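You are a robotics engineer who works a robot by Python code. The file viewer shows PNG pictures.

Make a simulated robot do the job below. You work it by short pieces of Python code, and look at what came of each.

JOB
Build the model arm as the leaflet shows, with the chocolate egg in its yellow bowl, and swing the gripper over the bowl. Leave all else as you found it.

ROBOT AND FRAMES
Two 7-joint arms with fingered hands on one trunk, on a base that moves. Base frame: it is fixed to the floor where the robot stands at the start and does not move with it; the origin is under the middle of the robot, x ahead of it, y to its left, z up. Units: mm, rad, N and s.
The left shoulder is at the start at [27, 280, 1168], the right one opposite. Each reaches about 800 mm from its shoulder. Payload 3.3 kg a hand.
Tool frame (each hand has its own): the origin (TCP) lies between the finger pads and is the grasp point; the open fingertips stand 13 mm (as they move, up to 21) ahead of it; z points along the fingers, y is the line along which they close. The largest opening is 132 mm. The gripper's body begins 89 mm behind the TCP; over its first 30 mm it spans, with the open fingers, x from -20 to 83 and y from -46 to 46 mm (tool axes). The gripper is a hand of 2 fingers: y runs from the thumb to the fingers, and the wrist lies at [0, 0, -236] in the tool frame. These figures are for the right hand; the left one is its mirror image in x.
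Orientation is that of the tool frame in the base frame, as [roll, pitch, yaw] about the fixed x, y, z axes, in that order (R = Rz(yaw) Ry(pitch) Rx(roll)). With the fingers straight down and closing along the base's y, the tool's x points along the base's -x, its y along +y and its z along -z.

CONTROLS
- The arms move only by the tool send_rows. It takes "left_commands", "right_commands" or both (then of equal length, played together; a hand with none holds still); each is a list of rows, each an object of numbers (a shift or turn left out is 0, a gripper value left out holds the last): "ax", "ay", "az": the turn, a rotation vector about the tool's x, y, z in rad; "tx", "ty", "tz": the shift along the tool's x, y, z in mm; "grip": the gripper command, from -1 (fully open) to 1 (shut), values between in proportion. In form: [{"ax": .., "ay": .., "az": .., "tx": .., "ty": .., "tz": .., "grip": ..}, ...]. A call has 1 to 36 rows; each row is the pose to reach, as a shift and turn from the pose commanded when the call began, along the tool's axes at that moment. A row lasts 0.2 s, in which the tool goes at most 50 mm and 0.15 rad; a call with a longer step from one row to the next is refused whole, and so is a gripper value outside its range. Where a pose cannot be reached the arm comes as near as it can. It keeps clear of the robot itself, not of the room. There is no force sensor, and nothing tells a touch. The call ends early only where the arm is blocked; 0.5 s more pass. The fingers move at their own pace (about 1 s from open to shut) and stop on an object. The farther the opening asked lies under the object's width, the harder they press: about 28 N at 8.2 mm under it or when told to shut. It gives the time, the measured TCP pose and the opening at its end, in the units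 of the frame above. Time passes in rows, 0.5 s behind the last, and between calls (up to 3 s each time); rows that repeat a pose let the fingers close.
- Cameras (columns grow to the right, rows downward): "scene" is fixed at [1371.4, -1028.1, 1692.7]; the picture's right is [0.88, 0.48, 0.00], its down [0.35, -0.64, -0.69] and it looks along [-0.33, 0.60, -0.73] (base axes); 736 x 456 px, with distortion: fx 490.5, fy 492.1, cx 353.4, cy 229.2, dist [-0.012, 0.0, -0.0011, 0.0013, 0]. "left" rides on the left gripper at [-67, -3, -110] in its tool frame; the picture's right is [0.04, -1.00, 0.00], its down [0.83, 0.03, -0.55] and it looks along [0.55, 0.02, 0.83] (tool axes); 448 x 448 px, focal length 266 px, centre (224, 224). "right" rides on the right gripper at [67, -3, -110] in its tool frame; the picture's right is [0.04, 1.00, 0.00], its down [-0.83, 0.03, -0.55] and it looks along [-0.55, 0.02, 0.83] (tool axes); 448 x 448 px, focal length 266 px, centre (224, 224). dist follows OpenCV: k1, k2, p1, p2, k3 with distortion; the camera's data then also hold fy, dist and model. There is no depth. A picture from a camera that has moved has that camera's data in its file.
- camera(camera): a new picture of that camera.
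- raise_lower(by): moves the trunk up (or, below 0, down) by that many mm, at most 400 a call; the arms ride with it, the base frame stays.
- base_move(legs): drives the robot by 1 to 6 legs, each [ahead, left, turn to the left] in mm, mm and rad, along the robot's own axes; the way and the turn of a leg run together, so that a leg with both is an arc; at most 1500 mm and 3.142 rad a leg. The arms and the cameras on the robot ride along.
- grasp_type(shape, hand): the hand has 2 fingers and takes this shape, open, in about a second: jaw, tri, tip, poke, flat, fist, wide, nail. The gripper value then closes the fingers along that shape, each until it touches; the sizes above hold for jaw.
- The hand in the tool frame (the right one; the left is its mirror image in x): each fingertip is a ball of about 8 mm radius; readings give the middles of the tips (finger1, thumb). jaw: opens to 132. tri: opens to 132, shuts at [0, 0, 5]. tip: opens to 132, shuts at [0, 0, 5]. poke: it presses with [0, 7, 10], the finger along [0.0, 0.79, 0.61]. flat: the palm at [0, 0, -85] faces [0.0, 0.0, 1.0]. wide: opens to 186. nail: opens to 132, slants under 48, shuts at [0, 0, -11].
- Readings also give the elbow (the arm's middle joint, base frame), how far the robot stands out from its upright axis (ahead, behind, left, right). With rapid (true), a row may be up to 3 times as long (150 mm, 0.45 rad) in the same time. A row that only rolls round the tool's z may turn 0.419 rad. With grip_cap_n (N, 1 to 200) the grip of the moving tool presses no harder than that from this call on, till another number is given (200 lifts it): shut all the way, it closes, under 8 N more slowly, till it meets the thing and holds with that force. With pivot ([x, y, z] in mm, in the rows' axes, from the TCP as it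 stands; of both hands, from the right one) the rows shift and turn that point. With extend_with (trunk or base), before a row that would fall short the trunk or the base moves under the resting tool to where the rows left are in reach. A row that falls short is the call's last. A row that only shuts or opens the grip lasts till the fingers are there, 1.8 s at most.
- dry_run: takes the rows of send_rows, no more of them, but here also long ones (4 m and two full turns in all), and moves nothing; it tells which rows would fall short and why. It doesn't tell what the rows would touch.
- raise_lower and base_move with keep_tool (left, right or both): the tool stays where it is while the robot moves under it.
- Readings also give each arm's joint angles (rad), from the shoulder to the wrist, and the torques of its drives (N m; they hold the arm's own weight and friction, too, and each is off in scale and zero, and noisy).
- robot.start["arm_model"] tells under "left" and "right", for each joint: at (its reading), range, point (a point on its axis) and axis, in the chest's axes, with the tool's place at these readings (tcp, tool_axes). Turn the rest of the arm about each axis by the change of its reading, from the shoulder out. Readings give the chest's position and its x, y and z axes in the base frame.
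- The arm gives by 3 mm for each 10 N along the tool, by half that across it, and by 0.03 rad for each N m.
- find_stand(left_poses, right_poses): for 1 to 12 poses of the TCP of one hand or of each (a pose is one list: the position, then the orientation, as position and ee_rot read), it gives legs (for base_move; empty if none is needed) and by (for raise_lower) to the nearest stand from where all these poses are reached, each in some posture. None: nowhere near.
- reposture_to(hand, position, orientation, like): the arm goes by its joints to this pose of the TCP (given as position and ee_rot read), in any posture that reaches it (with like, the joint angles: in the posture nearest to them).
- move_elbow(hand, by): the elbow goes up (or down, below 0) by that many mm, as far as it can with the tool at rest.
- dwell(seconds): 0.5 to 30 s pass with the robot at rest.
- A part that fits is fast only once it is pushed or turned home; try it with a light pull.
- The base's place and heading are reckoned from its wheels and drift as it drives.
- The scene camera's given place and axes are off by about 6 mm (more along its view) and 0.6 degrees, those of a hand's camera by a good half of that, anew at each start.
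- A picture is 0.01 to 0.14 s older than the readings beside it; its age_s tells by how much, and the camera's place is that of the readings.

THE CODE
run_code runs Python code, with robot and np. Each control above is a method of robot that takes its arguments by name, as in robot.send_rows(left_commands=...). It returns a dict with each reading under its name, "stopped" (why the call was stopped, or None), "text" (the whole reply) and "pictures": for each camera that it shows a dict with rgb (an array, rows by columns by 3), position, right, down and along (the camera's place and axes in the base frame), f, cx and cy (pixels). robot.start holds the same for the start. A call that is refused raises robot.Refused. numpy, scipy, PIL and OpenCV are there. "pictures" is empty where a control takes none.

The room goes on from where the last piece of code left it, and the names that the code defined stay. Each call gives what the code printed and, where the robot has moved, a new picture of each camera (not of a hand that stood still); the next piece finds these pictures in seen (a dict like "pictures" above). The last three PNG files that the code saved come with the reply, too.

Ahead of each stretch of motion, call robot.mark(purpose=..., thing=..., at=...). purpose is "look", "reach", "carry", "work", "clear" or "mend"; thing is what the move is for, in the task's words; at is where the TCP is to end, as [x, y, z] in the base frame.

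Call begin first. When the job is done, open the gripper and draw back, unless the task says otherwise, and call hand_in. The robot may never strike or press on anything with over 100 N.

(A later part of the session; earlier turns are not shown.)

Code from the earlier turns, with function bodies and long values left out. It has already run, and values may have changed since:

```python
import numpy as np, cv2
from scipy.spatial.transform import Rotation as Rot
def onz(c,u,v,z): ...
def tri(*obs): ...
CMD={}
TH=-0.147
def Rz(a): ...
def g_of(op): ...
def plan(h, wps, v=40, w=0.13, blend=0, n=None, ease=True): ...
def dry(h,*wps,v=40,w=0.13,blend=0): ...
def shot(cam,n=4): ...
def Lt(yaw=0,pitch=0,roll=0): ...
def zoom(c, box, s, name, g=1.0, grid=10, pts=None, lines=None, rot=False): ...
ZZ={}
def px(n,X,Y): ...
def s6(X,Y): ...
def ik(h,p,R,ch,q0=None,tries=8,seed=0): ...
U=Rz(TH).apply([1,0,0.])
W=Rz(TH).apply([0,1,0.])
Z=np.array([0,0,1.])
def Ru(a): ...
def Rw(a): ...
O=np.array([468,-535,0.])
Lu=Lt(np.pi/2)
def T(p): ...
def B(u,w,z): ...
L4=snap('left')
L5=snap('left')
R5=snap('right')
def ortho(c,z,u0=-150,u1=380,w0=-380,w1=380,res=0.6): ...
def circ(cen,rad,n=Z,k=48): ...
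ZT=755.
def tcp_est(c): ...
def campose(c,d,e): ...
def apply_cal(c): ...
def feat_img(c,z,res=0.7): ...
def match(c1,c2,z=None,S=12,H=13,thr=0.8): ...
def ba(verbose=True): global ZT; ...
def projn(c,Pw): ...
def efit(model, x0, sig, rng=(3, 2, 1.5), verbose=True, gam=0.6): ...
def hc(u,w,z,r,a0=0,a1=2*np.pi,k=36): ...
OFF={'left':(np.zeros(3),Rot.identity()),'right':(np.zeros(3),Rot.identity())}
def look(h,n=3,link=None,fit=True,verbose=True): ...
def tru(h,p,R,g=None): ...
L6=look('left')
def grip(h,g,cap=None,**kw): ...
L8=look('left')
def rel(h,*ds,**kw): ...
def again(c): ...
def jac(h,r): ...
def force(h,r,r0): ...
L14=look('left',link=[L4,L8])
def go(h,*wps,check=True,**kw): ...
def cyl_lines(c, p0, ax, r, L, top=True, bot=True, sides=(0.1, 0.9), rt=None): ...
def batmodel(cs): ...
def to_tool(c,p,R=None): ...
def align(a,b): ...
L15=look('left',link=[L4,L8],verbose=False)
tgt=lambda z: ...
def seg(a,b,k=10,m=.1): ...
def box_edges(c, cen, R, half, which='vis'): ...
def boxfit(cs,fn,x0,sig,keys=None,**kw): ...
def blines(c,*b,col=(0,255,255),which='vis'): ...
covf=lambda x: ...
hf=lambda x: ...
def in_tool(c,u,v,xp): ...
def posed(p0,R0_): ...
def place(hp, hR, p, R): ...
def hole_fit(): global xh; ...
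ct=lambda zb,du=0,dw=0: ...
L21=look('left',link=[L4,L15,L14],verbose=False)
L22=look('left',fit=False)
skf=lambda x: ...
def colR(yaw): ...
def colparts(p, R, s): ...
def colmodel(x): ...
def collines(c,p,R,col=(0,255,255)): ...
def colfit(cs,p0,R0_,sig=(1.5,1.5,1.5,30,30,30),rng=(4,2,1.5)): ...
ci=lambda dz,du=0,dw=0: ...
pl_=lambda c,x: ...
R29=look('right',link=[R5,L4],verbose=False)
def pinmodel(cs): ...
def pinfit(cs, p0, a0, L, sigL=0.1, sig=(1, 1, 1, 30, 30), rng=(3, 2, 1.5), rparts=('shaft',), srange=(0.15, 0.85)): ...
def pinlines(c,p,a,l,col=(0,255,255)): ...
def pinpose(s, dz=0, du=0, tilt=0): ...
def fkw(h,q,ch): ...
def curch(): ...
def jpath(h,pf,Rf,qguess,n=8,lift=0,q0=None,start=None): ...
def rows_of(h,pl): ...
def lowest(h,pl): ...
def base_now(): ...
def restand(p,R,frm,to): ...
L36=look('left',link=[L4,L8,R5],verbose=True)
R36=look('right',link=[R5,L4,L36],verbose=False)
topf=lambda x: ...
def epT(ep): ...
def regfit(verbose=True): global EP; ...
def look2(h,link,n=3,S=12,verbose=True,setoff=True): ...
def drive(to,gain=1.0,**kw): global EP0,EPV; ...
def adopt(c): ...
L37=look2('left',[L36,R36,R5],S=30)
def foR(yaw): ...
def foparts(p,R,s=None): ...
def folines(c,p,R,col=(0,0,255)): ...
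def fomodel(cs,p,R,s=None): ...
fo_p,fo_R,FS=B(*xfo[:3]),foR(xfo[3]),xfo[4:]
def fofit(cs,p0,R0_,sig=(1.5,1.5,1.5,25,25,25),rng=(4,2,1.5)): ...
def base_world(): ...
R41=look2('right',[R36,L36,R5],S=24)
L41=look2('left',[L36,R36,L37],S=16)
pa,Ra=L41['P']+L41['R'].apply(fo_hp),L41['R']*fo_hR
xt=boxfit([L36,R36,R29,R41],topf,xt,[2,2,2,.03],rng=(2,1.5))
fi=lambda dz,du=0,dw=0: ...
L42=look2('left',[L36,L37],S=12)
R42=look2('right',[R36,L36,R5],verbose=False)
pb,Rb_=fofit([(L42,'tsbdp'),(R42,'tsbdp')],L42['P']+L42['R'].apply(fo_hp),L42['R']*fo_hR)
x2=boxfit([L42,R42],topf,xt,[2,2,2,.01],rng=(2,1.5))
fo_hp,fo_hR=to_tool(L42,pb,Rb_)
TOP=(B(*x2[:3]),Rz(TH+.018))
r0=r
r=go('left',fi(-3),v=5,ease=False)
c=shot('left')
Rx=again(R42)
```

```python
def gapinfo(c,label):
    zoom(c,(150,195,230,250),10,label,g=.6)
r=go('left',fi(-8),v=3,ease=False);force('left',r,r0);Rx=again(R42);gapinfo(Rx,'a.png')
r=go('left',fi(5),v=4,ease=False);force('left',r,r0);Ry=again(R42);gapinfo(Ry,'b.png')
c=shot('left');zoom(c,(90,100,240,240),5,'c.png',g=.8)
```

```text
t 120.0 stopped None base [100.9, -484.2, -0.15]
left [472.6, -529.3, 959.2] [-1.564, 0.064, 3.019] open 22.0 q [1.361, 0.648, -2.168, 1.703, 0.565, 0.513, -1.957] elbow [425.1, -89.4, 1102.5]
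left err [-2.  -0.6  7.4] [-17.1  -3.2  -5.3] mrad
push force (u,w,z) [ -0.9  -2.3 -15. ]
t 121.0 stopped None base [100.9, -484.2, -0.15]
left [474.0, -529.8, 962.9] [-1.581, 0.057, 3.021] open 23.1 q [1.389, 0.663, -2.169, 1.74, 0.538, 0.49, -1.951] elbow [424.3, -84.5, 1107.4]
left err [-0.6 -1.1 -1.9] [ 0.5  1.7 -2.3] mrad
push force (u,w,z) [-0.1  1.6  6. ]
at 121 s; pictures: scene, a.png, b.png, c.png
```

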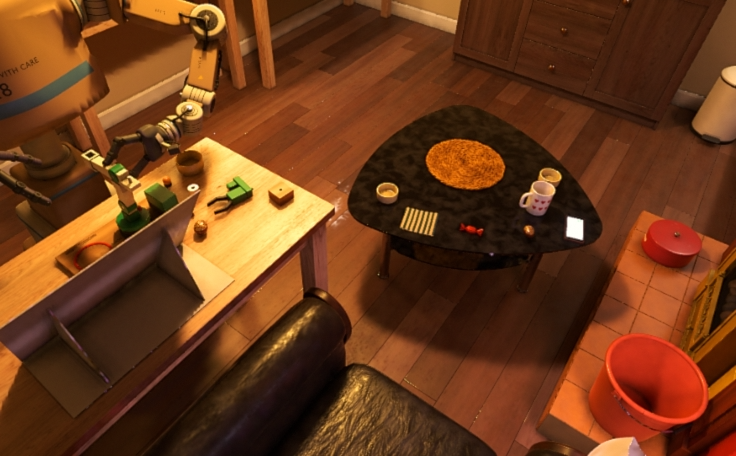

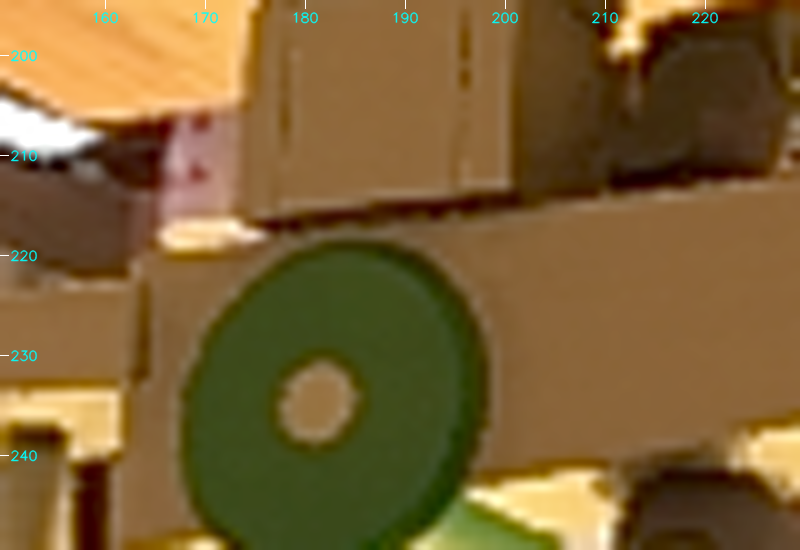

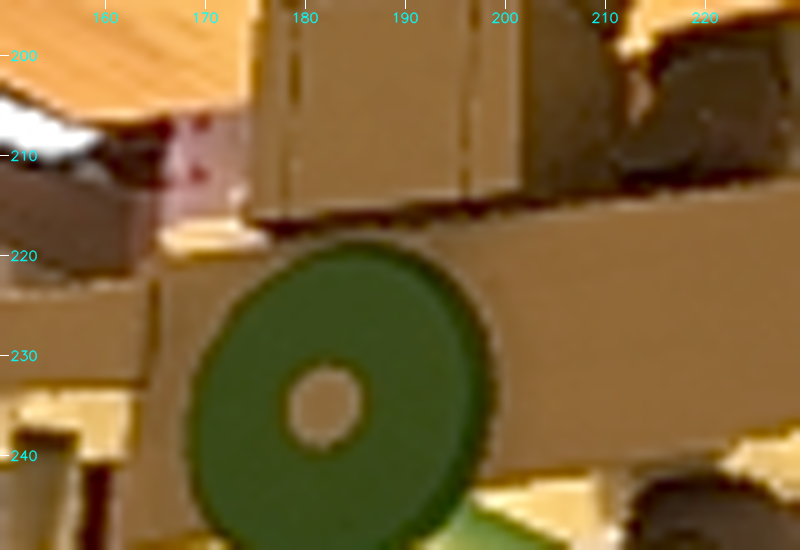

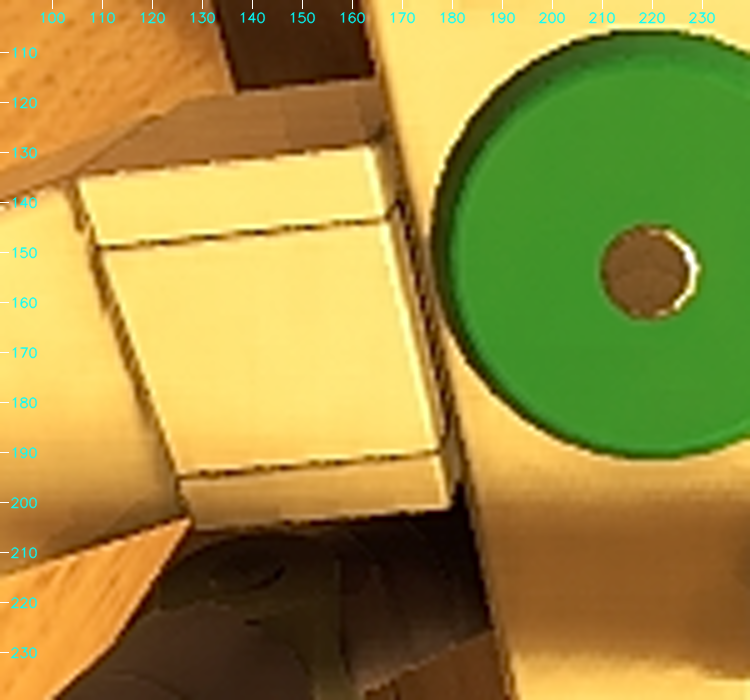

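```python
def cylm(cs,k=0): return lambda x:sum([cyl_lines(c,B(x[0],x[1],ZT),Z,x[3],x[2],sides=(.2,.8),rt=x[3]-.3) for c in cs],[])
a=tri((L5,113.8,166.2),(L8,362.5,133.5),(L21,384,145));print(T(a[0]),a[1])
xw=efit(cylm((L4,L5,L6,L8,L15,L21,L22)),[*T(a[0])[:2],19,14.5],[2,2,2,1],rng=(4,2,1.5))
xwh=efit(lambda x:[(c,hc(xw[0],xw[1],ZT+xw[2],x[0])) for c in (L5,L6,L8,L21)],[4.3],[1])
zoom(L21,(345,90,425,170),7,'a.png',g=.8,lines=[l for _,l in cylm((L21,))(xw)]+[hc(xw[0],xw[1],ZT+xw[2],xwh[0])])
zoom(L6,(95,250,245,365),9,'b.png',g=.8);zoom(L4,(215,200,340,272),10,'c.png',g=.8)
```

```text
[ 14.6 188.4 780.3] [0.3, 0.1, 0.2]
fit [14.93, 188.03, 19.62, 14.91] med res 0.23
fit [5.17] med res 0.37
at 121 s; pictures: a.png, b.png, c.png
```

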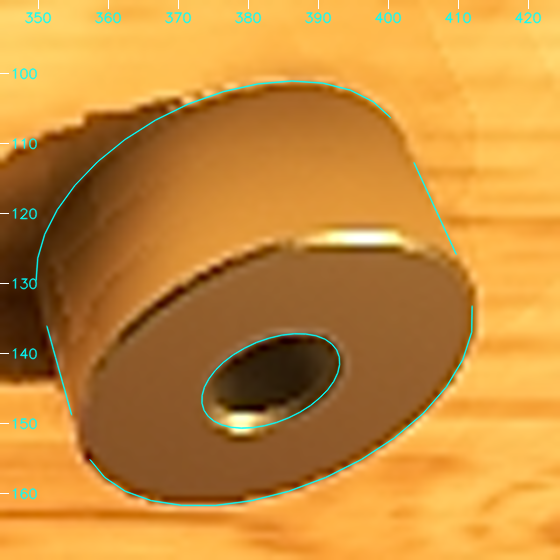

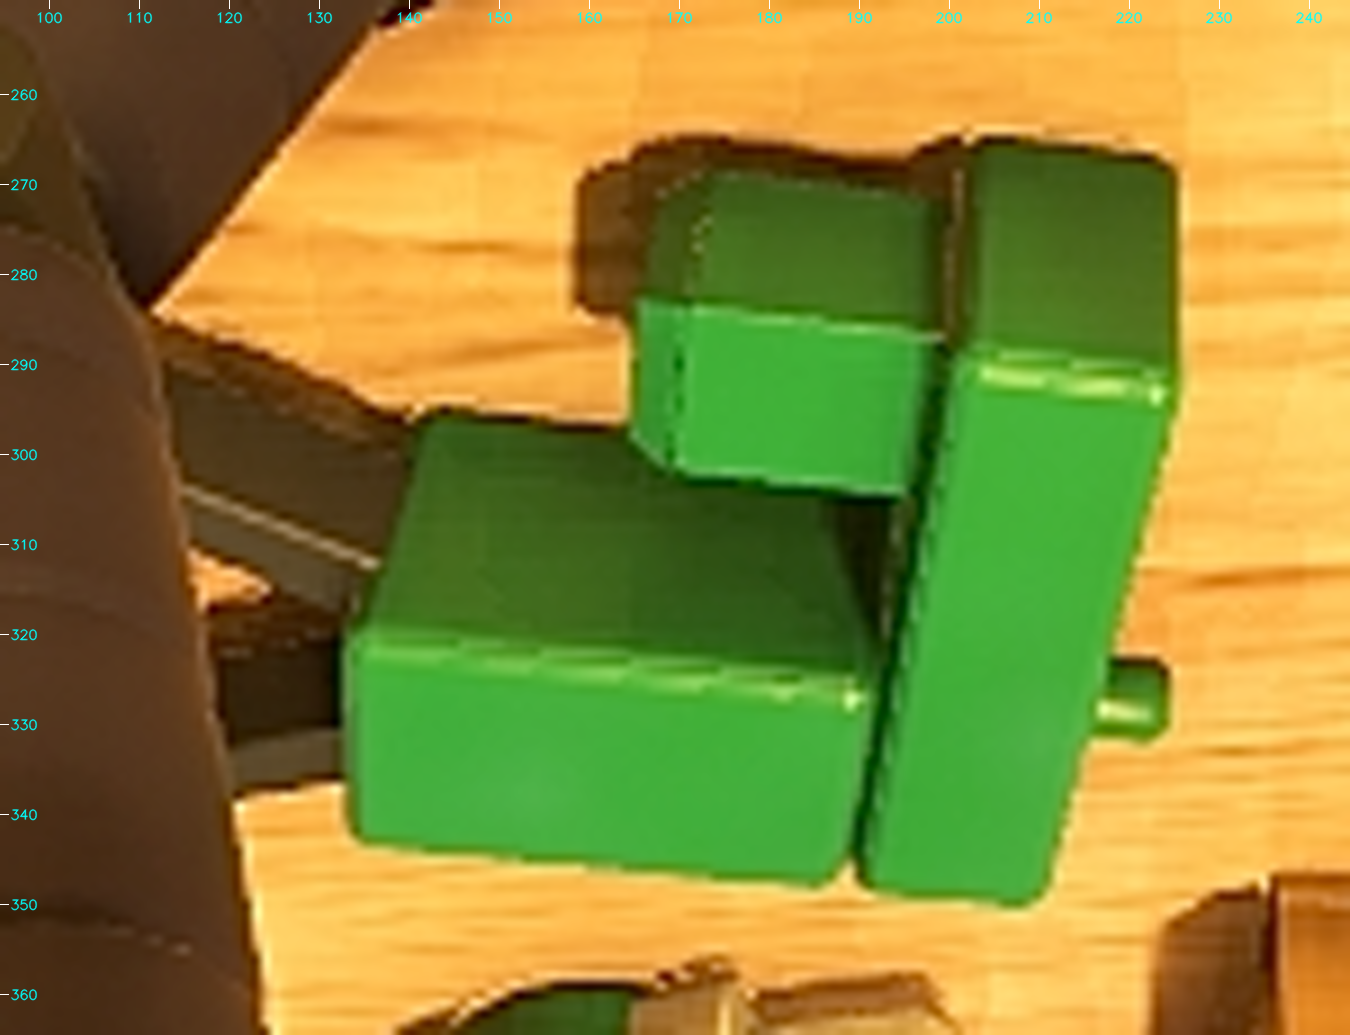

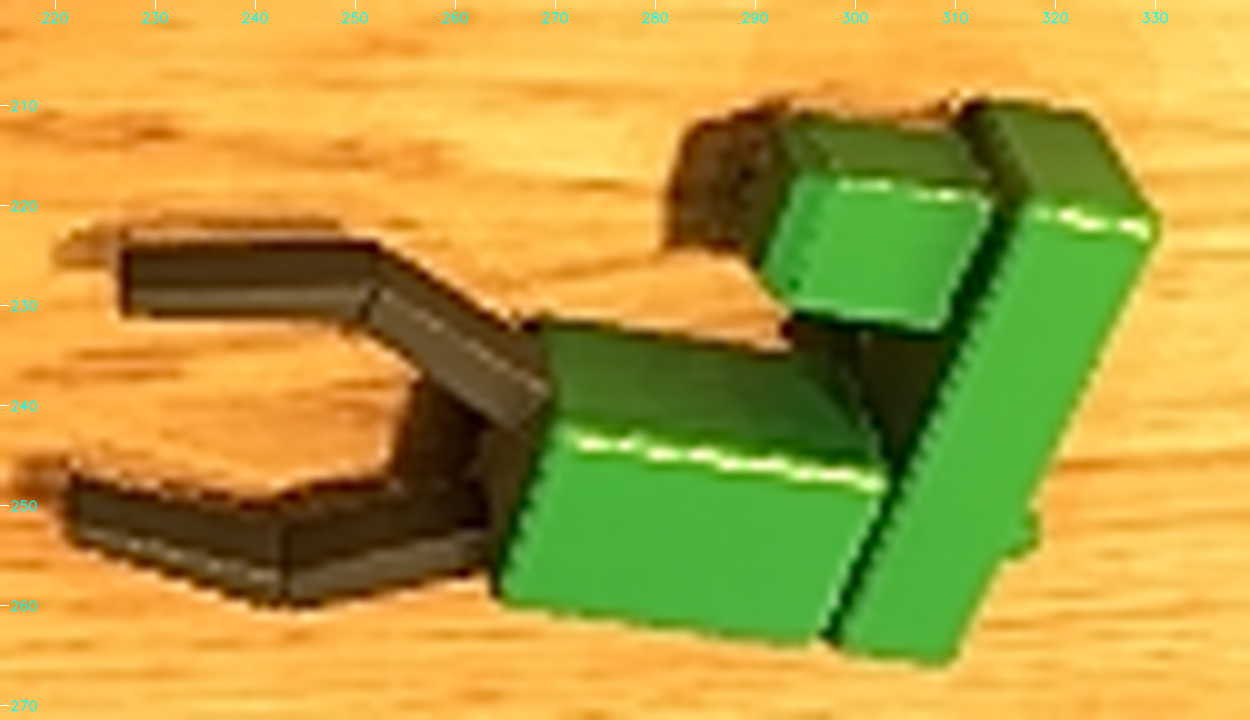

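```python
Rw_=Lt(0,.25);pw=B(xw[0],xw[1],ZT+12)-Rw_.apply([0,0,4.5]);pre=pw+Z*40
OFF['left']=(np.array([.6,1.,-.5]),Rot.identity())
p,R=fi(2)[:2];s0=p+W*55
jp=jpath('left',pre,Rw_,[1.8,.6,-2.,1.8,-1.1,0,1.4])
ts=np.arange(1,9)/8
wps=[(s0,R,g_of(46))]+[tru('left',s0+(pre-s0)*t**1.3+W*45*np.sin(np.pi*t),R_,g_of(48)) for t,(_,R_) in zip(ts,jp)]
d=dry('left',*wps,tru('left',pw,Rw_),blend=.7);pl_2=plan('left',wps,40,.14,.7);print(len(pl_2))
for p_,R_,g in pl_2[::3]: print(T(p_),'wrist',T(p_-R_.apply([0,0,236])),'cam',T(p_+R_.apply([-85,0,-110])))
```

```text
q0 [1.39, 0.66, -2.17, 1.74, 0.54, 0.49, -1.95] q1 [1.68, 0.43, -1.95, 2.0, -1.23, -0.33, 1.55] err 0.0
every row is in reach
left fingertips at the last pose, as now bent (base frame): [[508.0, -372.0, 772.0], [514.0, -335.0, 772.0]]
28
[  5.4  27.  963.8] wrist [ -1.2 262.9 966. ] cam [ 87.2 139.3 969.8]
[  5.6  77.8 956.2] wrist [ -0.9 312.3 981.9] cam [ 85.5 191.4 950.1]
[  6.4  99.8 946.3] wrist [   3.8  327.9 1006.8] cam [ 74.9 219.3 927.6]
[  7.2 122.  933.6] wrist [   9.7  337.2 1030.3] cam [ 54.8 251.  913.5]
[  8.1 142.7 918.5] wrist [  14.7  337.5 1051.5] cam [ 28.5 280.  911.5]
[  9.1 160.2 901.2] wrist [  16.6  326.2 1068.8] cam [ -0.8 297.5 920.6]
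[ 10.3 173.4 881.8] wrist [  12.6  302.3 1079.4] cam [-30.8 295.5 933.9]
[ 11.6 181.9 860.2] wrist [   0.5  267.3 1079.9] cam [-59.  271.  940.1]
[ 13.  186.6 836.6] wrist [ -20.9  225.5 1066.9] cam [-82.6 229.2 928.1]
[ 14.3 189.1 815.7] wrist [ -44.1  189.1 1044.3] cam [-95.3 189.1 901.2]
at 121 s; pictures: scene
```

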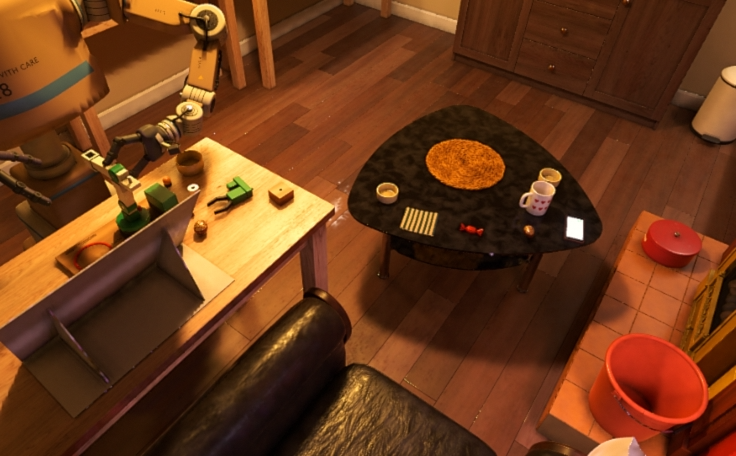

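```python
robot.mark(purpose='clear',thing='forearm',at=s0.tolist())
r=go('left',(p,R,g_of(44)),n=2,quiet=True)
robot.mark(purpose='reach',thing='counterweight',at=pw.tolist())
r=go('left',*wps,v=40,w=.138,blend=.7)
L43=look2('left',[L4,L5,L6]);R43=look2('right',[R36,L36,R5],verbose=False)
xw=efit(cylm((L5,L6,L8,L21,L43)),xw,[2,2,2,1],rng=(3,1.5))
pb,Rb_=fofit([(R43,'sbdp')],TOP[0]+Z*1.5,TOP[1],sig=(.5,.5,1,5,15,20));print('forearm',T(pb),(Rz(-TH)*Rb_).as_rotvec()*1e3)
FO=(pb,Rb_)
zoom(L43,(150,100,300,250),5,'a.png',g=.8,lines=[l for _,l in cylm((L43,))(xw)]);zoom(R43,(120,170,340,290),5,'b.png',g=.7,lines=folines(R43,pb,Rb_))
```

```text
left err [ 0.1 -0.9 -0.1] [-2.5 -2.9 -0.2] mrad
t 128.8 stopped None base [100.9, -484.2, -0.15]
left [510.4, -349.6, 815.0] [3.136, -0.253, -0.146] open 48.0 q [1.768, 0.391, -2.105, 2.014, -1.073, -0.311, 1.567] elbow [453.9, -163.4, 1208.5]
left err [ 0.6  0.4 -0.7] [-5.8 -2.2 -0.4] mrad
m 76 m 62 m 9 EP [-0.9  0.5  1.7] med px 0.11 e [-0.6 -0.3  0.3  0.2  0.6 -0.5]
left true TCP [ 13.1 189.3 815.1] off [ 1.1 -0.4  0.6] [5.7 2.3 0.3]
fit [14.91, 188.0, 19.63, 14.91] med res 0.24
fit [0.01, 0.21, 0.16, -1.77, 2.91, -1.33] med res 0.22
forearm [ 34.9   2.7 947.5] [-1.7  2.9 16.7]
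at 129 s; pictures: scene, left, a.png, b.png
```

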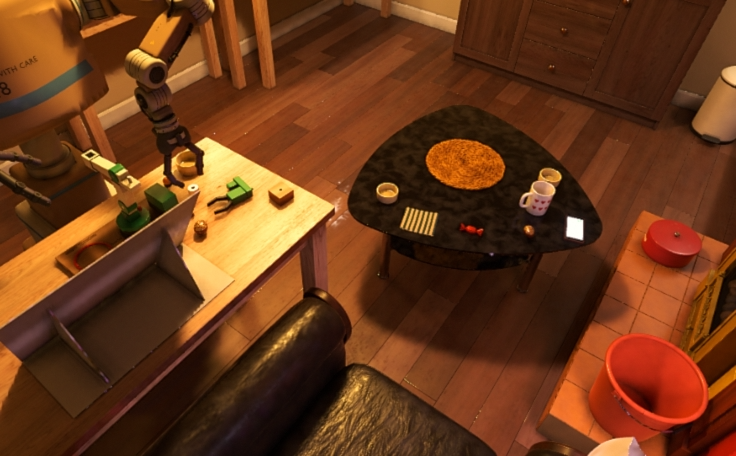

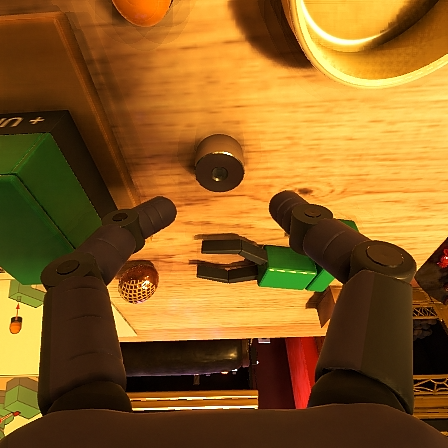

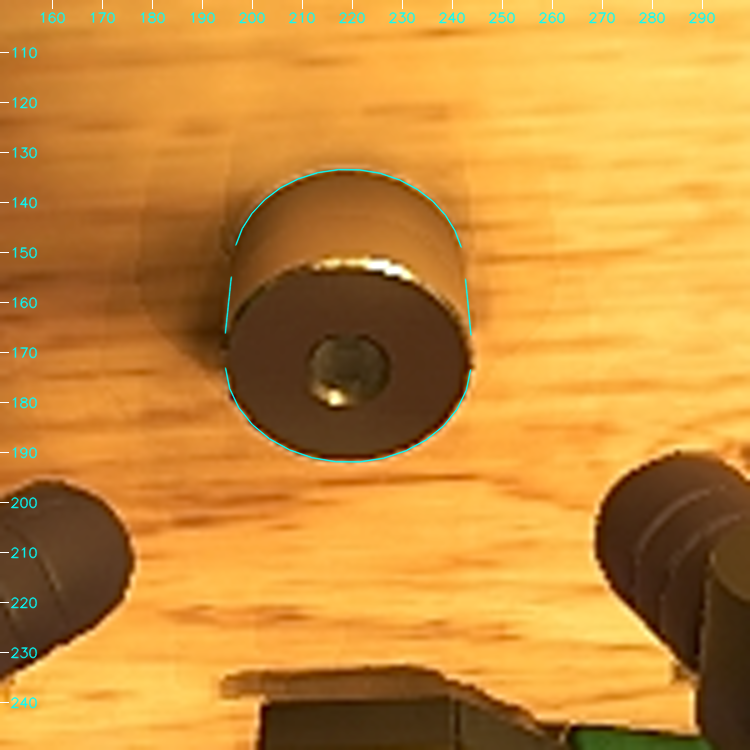

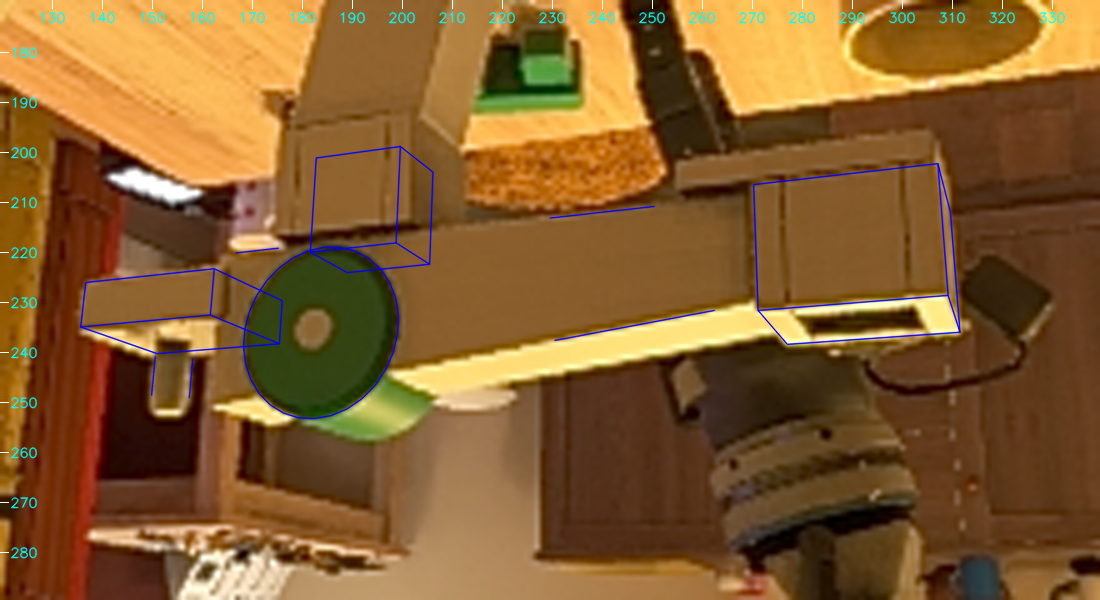

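```python
pw=B(xw[0],xw[1],ZT+12)-Rw_.apply([0,0,4.5])
r=go('left',tru('left',pw,Rw_,g_of(46)),v=16)
L44=look2('left',[L43,L6],verbose=False);off=L44['R'].inv().apply(B(xw[0],xw[1],ZT+12)-L44['P']);print('centre in tool',off)
assert np.linalg.norm(off-[0,0,4.5])<2.2
r=grip('left',1,16,quiet=True)
L45=look2('left',[L44],verbose=False)
def cylfit(cs,p0,a0,rad,H,sig=(1,2,.5,20,20),rng=(5,2,1.5),extra=None,sides=(.1,.6)):
    def pose(x): a=a0+(x[3]*U+x[4]*W)*1e-3;return p0+x[0]*U+x[1]*W+x[2]*Z,a/np.linalg.norm(a)
    def m(x):
        p,a=pose(x);out=[]
        for c in cs:
            out+=cyl_lines(c,p,a,rad,H,rt=rad-.3,sides=sides,top=c['hand']=='left')
            if extra: out+=extra(c,p,a)
        return out
    return pose(efit(m,np.zeros(5),sig,rng=rng))
wx=lambda c,p,a:[(c,np.array(circ(p+a*xw[2],4.9,a,16)))] if c['hand']=='left' else []
wp,wa=cylfit([L45],B(xw[0],xw[1],ZT),Z,xw[3],xw[2],extra=wx)
w_hp,w_ha=L45['R'].inv().apply(wp-L45['P']),L45['R'].inv().apply(wa)
zoom(L45,(160,150,290,270),6,'a.png',g=.8,lines=[l for _,l in cyl_lines(L45,wp,wa,xw[3],xw[2])+wx(L45,wp,wa)])
PEG=FO[0]+FO[1].apply([FS[2],0,FS[10]]);print('peg base',T(PEG))
def upright(hp,ha,R0_,p):
    R=align(R0_.apply(ha),Z)*R0_;return tru('left',p-R.apply(hp),R)
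wi=lambda dz,du=0,dw=0:upright(w_hp,w_ha,Rw_,PEG+Z*dz+U*du+W*dw)
p,R=CMD['left']
wps=[(p+Z*60,R),wi(20,-25,130),wi(42,0,45),wi(36),wi(22)]
d=dry('left',*wps,wi(-4),blend=.7)
```

```text
t 130.1 stopped None base [100.9, -484.2, -0.15]
left [510.4, -351.9, 775.9] [-3.138, -0.246, -0.151] open 47.1 q [1.662, 0.361, -2.136, 1.92, -1.023, -0.372, 1.503] elbow [456.9, -173.1, 1182.4]
left err [ 0.1 -0.5 -0.8] [-1.7  1.1 -3.4] mrad
centre in tool [0.7 0.2 4.1]
left err [ 0.3 -0.4 -0.8] [-1.7  1.1 -3.4] mrad
tips [[0.3, 19.2, 5.2], [0.1, -19.5, 4.2]]
fit [0.48, -0.32, -0.42, 2.85, -22.94] med res 0.25
peg base [ 82.5   3.5 960.6]
every row is in reach
left fingertips at the last pose, as now bent (base frame): [[548.0, -564.0, 970.0], [553.0, -524.0, 970.0]]
at 131 s; pictures: scene, left, a.png
```

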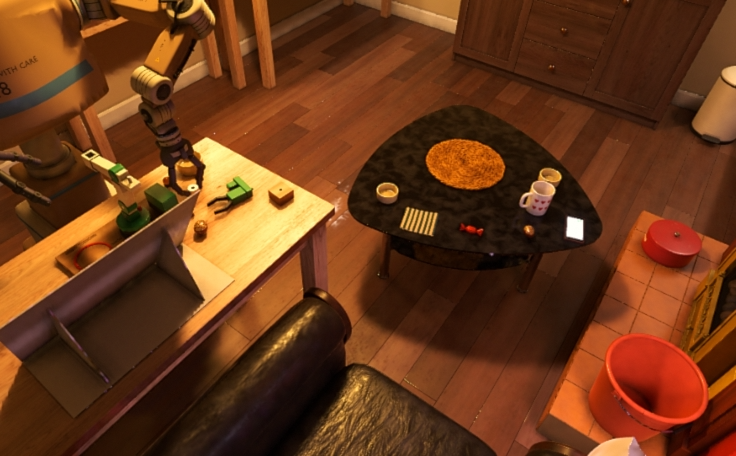

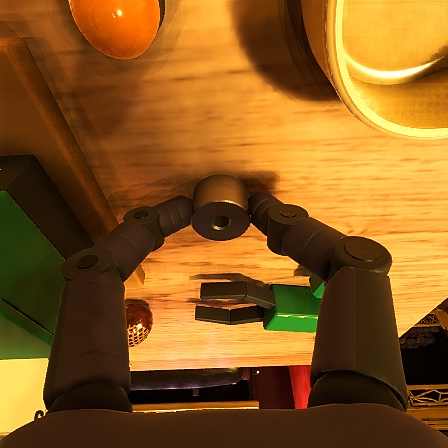

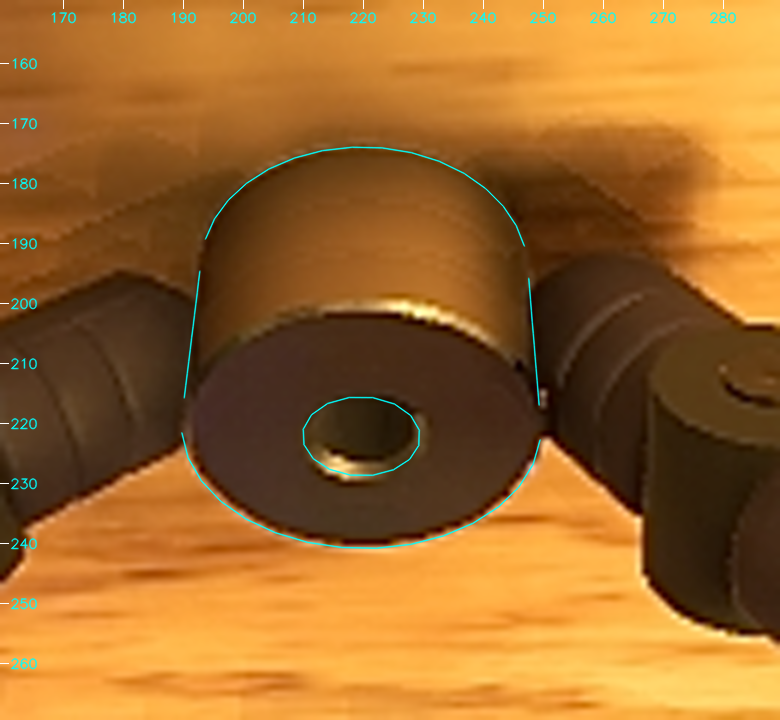

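```python
robot.mark(purpose='carry',thing='counterweight',at=wi(0)[0].tolist())
r=go('left',*wps,v=36,blend=.7);r0=r
L46=look2('left',[L4,L36,L43]);R46=look2('right',[R36,L36,R5],verbose=False)
wp,wa=cylfit([L46,R46],L46['P']+L46['R'].apply(w_hp),L46['R'].apply(w_ha),xw[3],xw[2],extra=wx,sig=(1.5,1.5,1.5,20,20),rng=(3,2,1.5))
print('weight bottom - peg base',T(wp)-T(PEG),T(O+wa)*100)
for c,n,bx,s in ((L46,'a.png',(150,60,300,260),6),(R46,'b.png',(120,215,200,295),12)):
    zoom(c,bx,s,n,g=.65,lines=[(l,(255,255,0)) for _,l in cyl_lines(c,wp,wa,xw[3],xw[2],sides=(0,1))]+folines(c,*FO)+[circ(PEG+Z*16,4),(circ(wp,4.3),(255,255,0))])
```

```text
t 134.7 stopped None base [100.9, -484.2, -0.15]
left [548.6, -544.9, 998.1] [3.121, -0.25, -0.144] open 25.5 q [2.155, -0.211, -1.934, 1.255, -1.23, 0.41, 1.491] elbow [392.9, -331.8, 1315.1]
left err [-1.1 -1.8 -1.9] [-2.3 -0.  -2.4] mrad
m 79 m 83 m 73 EP [-1.1  0.6  1.8] med px 0.09 e [-0.1  0.5  1.1  1.  -0.8 -0.4]
left true TCP [  79.9    2.5 1000. ] off [2.3 1.2 0. ] [1.  1.8 1.7]
fit [-0.08, 0.04, 0.2, 5.49, 5.13] med res 0.29
weight bottom - peg base [-0.6 -1.9 23.3] [  0.3   0.5 100. ]
at 135 s; pictures: scene, left, a.png, b.png
```

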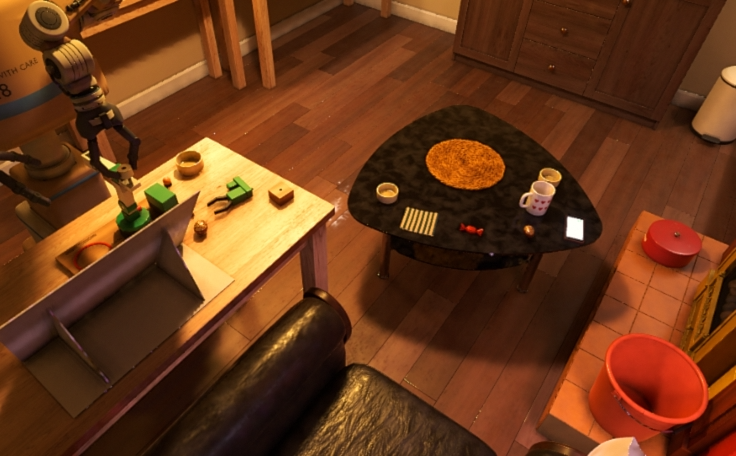

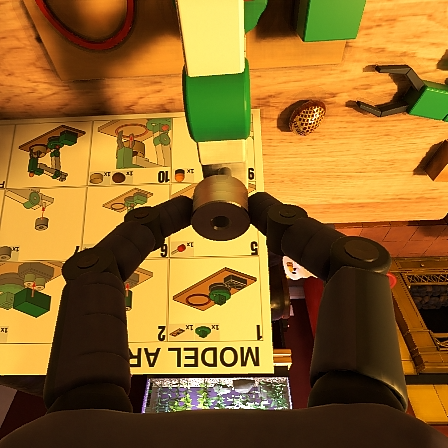

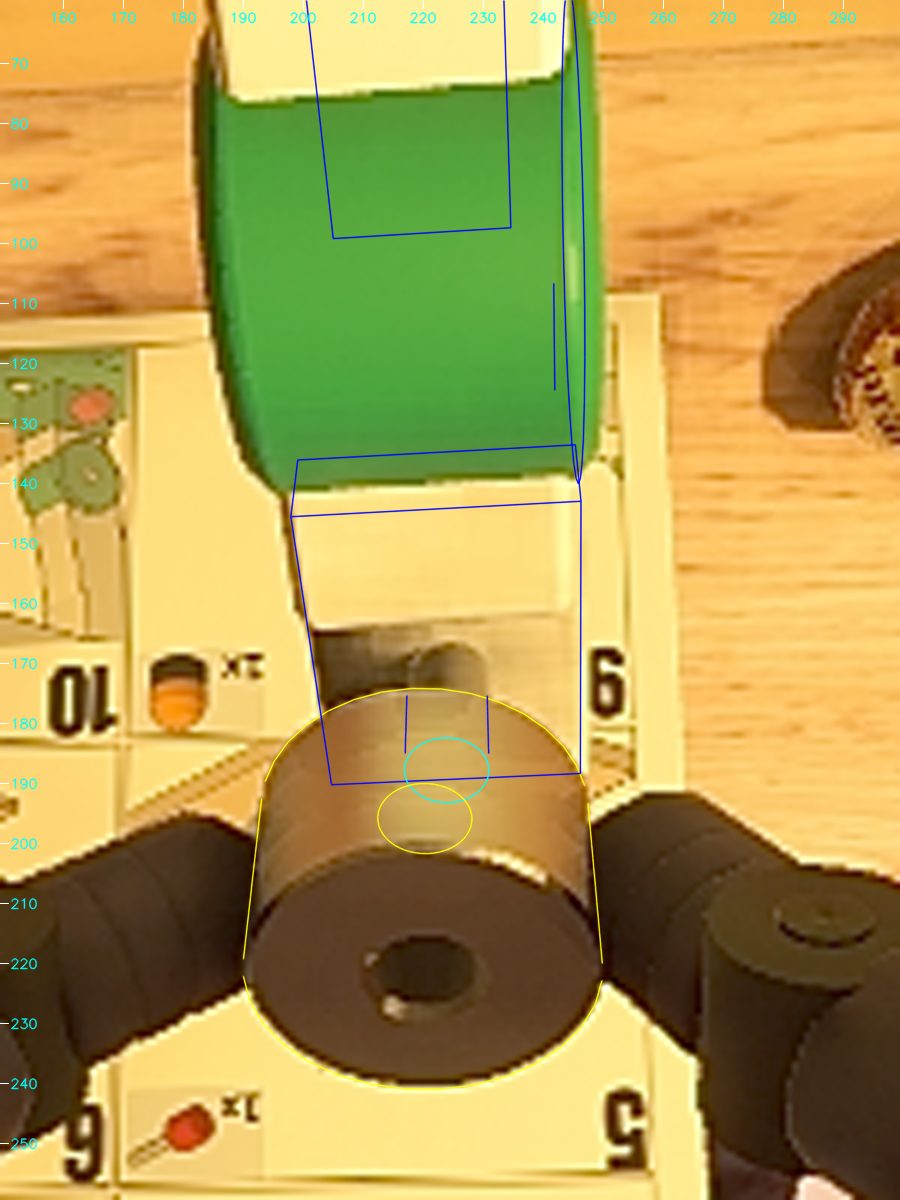

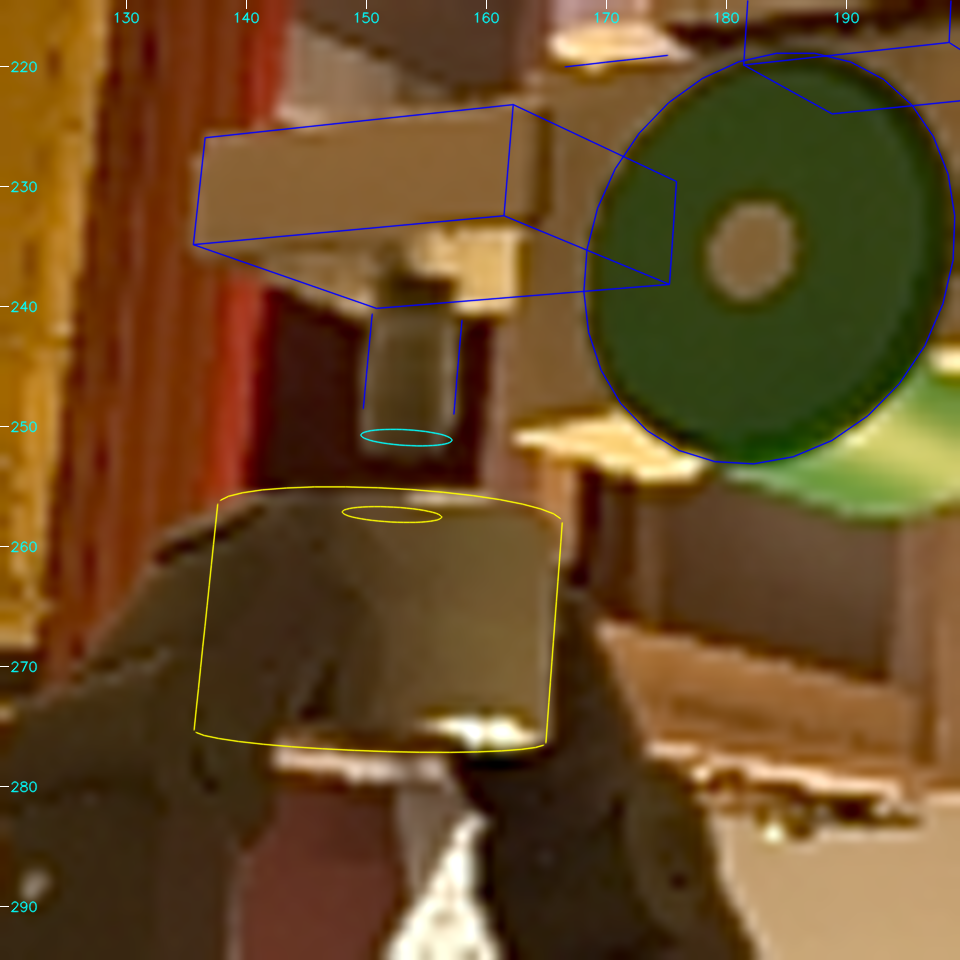

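```python
w_hp,w_ha=L46['R'].inv().apply(wp-L46['P']),L46['R'].inv().apply(wa)
r=go('left',wi(19.5,.1,0),wi(9,.1,0),v=4,ease=False);F=force('left',r,r0)
Rx=again(R46);zoom(Rx,(120,215,200,295),7,'a.png',g=.6)
if F[2]>-3.5:
    robot.mark(purpose='work',thing='counterweight',at=wi(0)[0].tolist())
    r=go('left',wi(-3),v=4,ease=False);force('left',r,r0)
    Rx=again(R46);zoom(Rx,(120,215,200,295),7,'b.png',g=.6)
```

```text
t 135.9 stopped None base [100.9, -484.2, -0.15]
left [549.8, -543.2, 986.1] [3.13, -0.256, -0.147] open 25.5 q [2.128, -0.204, -1.941, 1.281, -1.218, 0.368, 1.506] elbow [398.6, -329.1, 1307.7]
left err [-0.8 -1.9  0.5] [ 1.3 -3.2 -4.6] mrad
push force (u,w,z) [ 0.4  0.3 -0.8]
t 136.9 stopped None base [100.9, -484.2, -0.15]
left [550.0, -542.0, 977.6] [3.131, -0.262, -0.146] open 25.6 q [2.119, -0.206, -1.969, 1.302, -1.182, 0.356, 1.532] elbow [402.2, -331.9, 1306.4]
left err [-0.5 -0.7  4. ] [ 1.4 -9.3 -3.3] mrad
push force (u,w,z) [ 0.3 -0.4 -8. ]
at 137 s; pictures: scene, left, a.png, b.png
```

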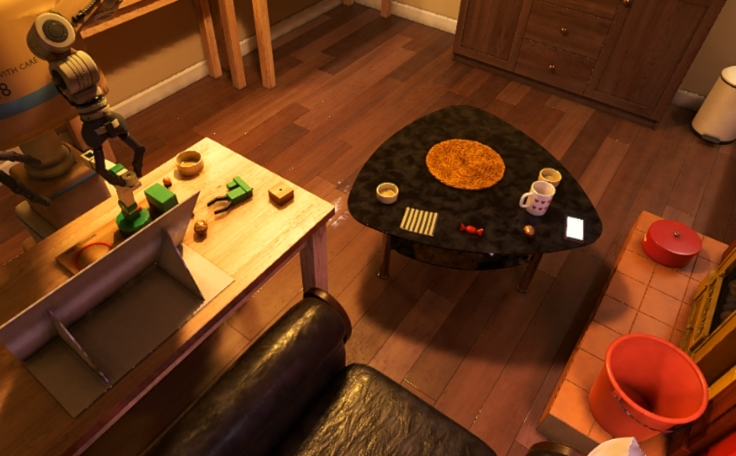

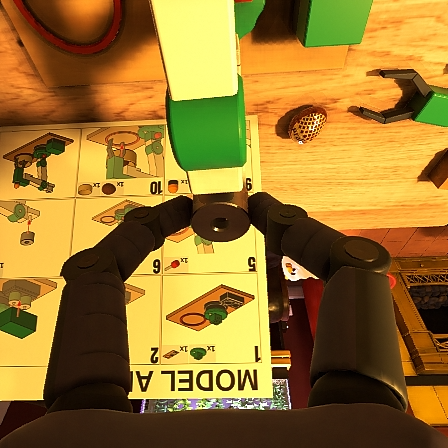

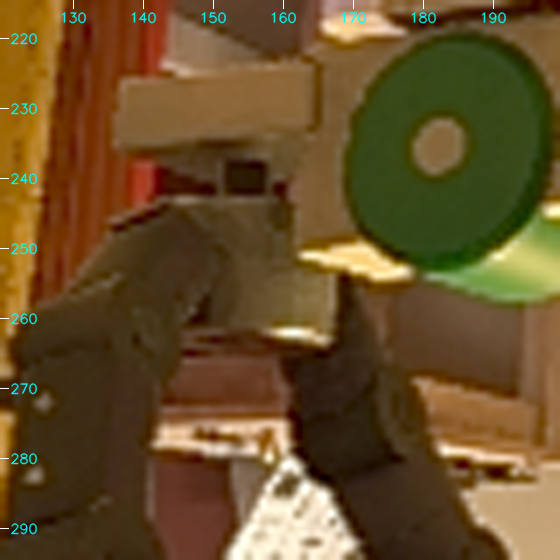

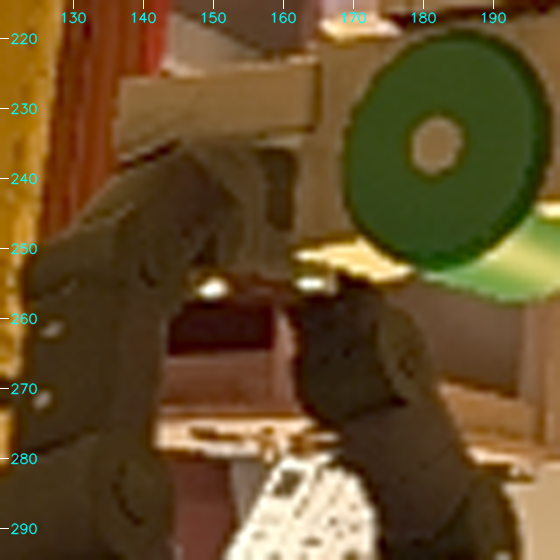

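```python
r=go('left',wi(3),v=4,ease=False);force('left',r,r0)
Rx=again(R46);zoom(Rx,(120,215,200,295),7,'a.png',g=.6)
# gripper part model, lying pose
gp_={'bar_back_top':((1180,385),(1158,222)),'bar_front_top':((1045,905),(955,665)),'bar_front_bot':((855,885),(830,645)),'body_front_bot':((348,838),(495,598)),'body_back_bot':((348,632),(552,425)),'ten_back_end':((688,303),(820,178)),'ten_front_end':((678,472),(785,308)),'ten_front_sh':((905,495),(940,330)),'peg':((1168,698),(1038,530))}
GP={}
for k,v in gp_.items():
    a=tri(px('b',*v[0]),px('c',*v[1])) if ZZ['b'][0] is L6 else tri((L6,95+v[0][0]/9-.5,250+v[0][1]/9-.5),(L4,215+v[1][0]/10-.5,200+v[1][1]/10-.5));GP[k]=a[0];print(k,T(a[0]),a[1])
print('finger tips',T(onz(L4,226.5,230,780)),T(onz(L4,221,251.5,780)))
```

```text
t 137.5 stopped None base [100.9, -484.2, -0.15]
left [549.9, -542.1, 978.0] [3.13, -0.255, -0.148] open 25.4 q [2.122, -0.206, -1.965, 1.302, -1.187, 0.365, 1.529] elbow [398.6, -328.3, 1303.8]
left err [-0.6 -0.8 -1.6] [ 1.4 -2.2 -5.6] mrad
push force (u,w,z) [0.3 0.4 2.9]
bar_back_top [ 83.2 295.2 785.7] [0.3, 0.3]
bar_front_top [153.3 279.7 786.7] [0.1, 0.1]
bar_front_bot [148.6 262.2 787. ] [0.0, 0.0]
body_front_bot [138.1 216.8 787.2] [0.1, 0.1]
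body_back_bot [110.3 223.1 785.9] [0.1, 0.1]
ten_back_end [ 79.7 255.7 778.3] [0.3, 0.3]
ten_front_end [ 97.3 252.6 780.8] [0.2, 0.2]
ten_front_sh [100.2 271.8 782.1] [0.3, 0.3]
peg [140.2 292.3 774.4] [0.3, 0.3]
finger tips [ 93.4 168.8 780. ] [128.  160.1 780. ]
at 137 s; pictures: scene, a.png
```

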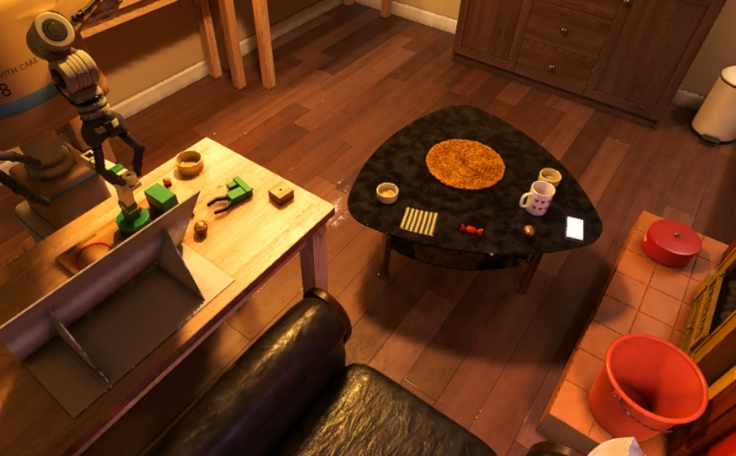

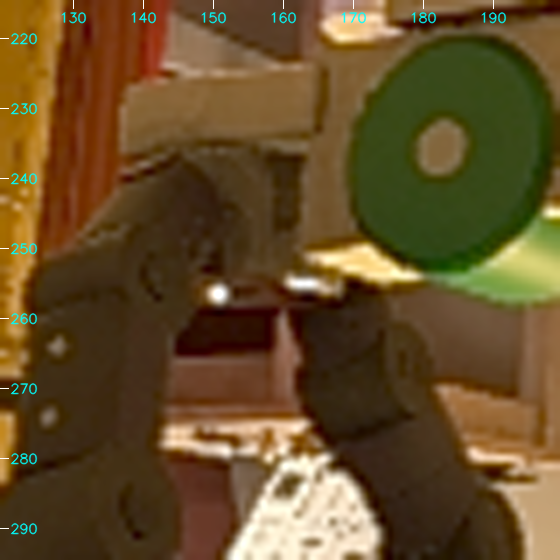

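```python
def grparts(p,R,s):
    # s: bar back x, bar front x, bar top z, half thickness, body back x, body bottom z, tenon length, peg x
    f=lambda v:p+R.apply(v)
    return {'bar':(f([(s[0]+s[1])/2,0,s[2]/2]),R,[(s[0]-s[1])/2,s[3],s[2]/2]),'body':(f([(s[4]+s[1])/2,0,s[5]/2]),R,[(s[4]-s[1])/2,s[3],-s[5]/2]),'ten':(f([0,0,-s[6]/2]),R,[9.95,7.95,s[6]/2])}
def grmodel(cs,p,R,s):
    P_=grparts(p,R,s);out=[];ay=R.apply([0,1,0])
    for c,use in cs:
        sd=np.sign((c['position']-p)@ay)
        if 'B' in use:
            E=box_edges(c,*P_['bar'],'all');out+=[(c,seg(*E[k],10)) for k in ((0,sd,1),(2,-1,sd),(2,1,sd))]
        if 'b' in use:
            E=box_edges(c,*P_['body'],'all');out+=[(c,seg(*E[k],10,.15)) for k in ((0,sd,-1),(2,-1,sd),(2,1,sd))]
        if 't' in use:
            E=box_edges(c,*P_['ten'],'all');out+=[(c,seg(E[k][0],E[k][0]*.3+E[k][1]*.7,8)) for k in ((2,-1,sd),(2,1,sd))]+[(c,seg(*E[(0,sd,-1)],8))]
        if 'p' in use: out+=cyl_lines(c,p+R.apply([s[7],0,s[2]]),R.apply([0,0,1]),3,8,top=False,bot=False,sides=(.4,.85))
    return out
def grlines(c,p,R,col=(0,0,255)): return sum([blines(c,*b,col=col) for b in grparts(p,R,GS).values()],[])+[(circ(p+R.apply([GS[7],0,GS[2]+8]),3,R.apply([0,0,1])),col)]
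g0=B(90.9,275.9,773.7);gR=foR(-.22)
for k,p in GP.items(): print(k,gR.inv().apply(p-g0))
xg=efit(lambda x:grmodel([(L4,'Bbt'),(L5,'Bbtp'),(L6,'Bbtp'),(L14,'Bbt')],B(*x[:3]),foR(x[3]),x[4:]),[90.9,275.9,773.7,-.22,11.8,-60.3,17,14,-30,-47,21,-44.5],[1,1,.4,.02,1,1,1.5,.4,1.5,1.5,1,1.5],rng=(2.5,1.5))
gr_p,gr_R,GS=B(*xg[:3]),foR(xg[3]),xg[4:]
zoom(L6,(125,250,245,365),8,'a.png',g=.8,lines=grlines(L6,gr_p,gr_R))
ch=curch();NS=FO[0]+FO[1].apply([FS[0],0,FS[1]]);print('nose socket',T(NS))
for a_,pt in ((.3,0),(.3,.06),(.45,.06)):
    Rg=Rz(xg[3])*Rw(-pt)*Ru(-a_)*Lu;pg=gr_p+gr_R.apply([(GS[0]+GS[1])/2,.5,10.5])-Rg.apply([0,0,4.5])
    q,e,el=ik('left',pg,Rg,ch,q0=[1.5,.4,-2.,.8,-1.,.5,2.3],tries=1)
    pi_,Ri=place(Rg.inv().apply(gr_p-pg),Rg.inv()*gr_R,NS,FO[1])
    q2,e2,el2=ik('left',pi_,Ri,ch,q0=[1.4,.7,-1.9,2.,.2,.3,-.4],tries=1)
    print(a_,pt,round(e,1),q.round(2).tolist(),'|',T(pi_),round(e2,1),q2.round(2).tolist(),T(el2))
```

```text
bar_back_top [11.7 12.  17.2]
bar_front_top [-60.1  13.   17.3]
bar_front_bot [-59.3  13.3  -0.8]
body_front_bot [-58.9  13.5 -47.3]
body_back_bot [-30.4  12.2 -47.3]
ten_back_end [  6.5   4.6 -22.1]
ten_front_end [-11.3   7.1 -21.3]
ten_front_sh [-9.9  8.4 -2. ]
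peg [-44.5   0.7  26.7]
fit [91.35, 275.64, 773.6, -0.22, 12.94, -60.01, 17.42, 13.38, -29.6, -47.32, 21.2, -44.25] med res 0.2
nose socket [-65.3   1.1 969.5]
0.3 0 0.0 [1.54, 0.42, -2.06, 0.82, -1.04, 0.59, 1.87] | [-88.9   5.5 981.4] 0.0 [1.48, 0.87, -1.95, 2.3, -0.03, 0.05, -0.39] [-139.3  483.  1141.5]
0.3 0.06 0.0 [1.55, 0.52, -2.01, 0.99, -0.98, 0.47, 1.92] | [-88.6   5.5 981.4] 0.0 [1.5, 0.86, -1.94, 2.25, -0.05, 0.14, -0.39] [-135.4  479.6 1144.9]
0.45 0.06 0.0 [1.52, 0.5, -2.1, 0.84, -0.88, 0.73, 1.88] | [-88.6   5.3 982. ] 0.0 [1.66, 0.8, -1.96, 2.29, -0.18, 0.06, -0.24] [-122.5  468.  1179.1]
at 137 s; pictures: a.png
```

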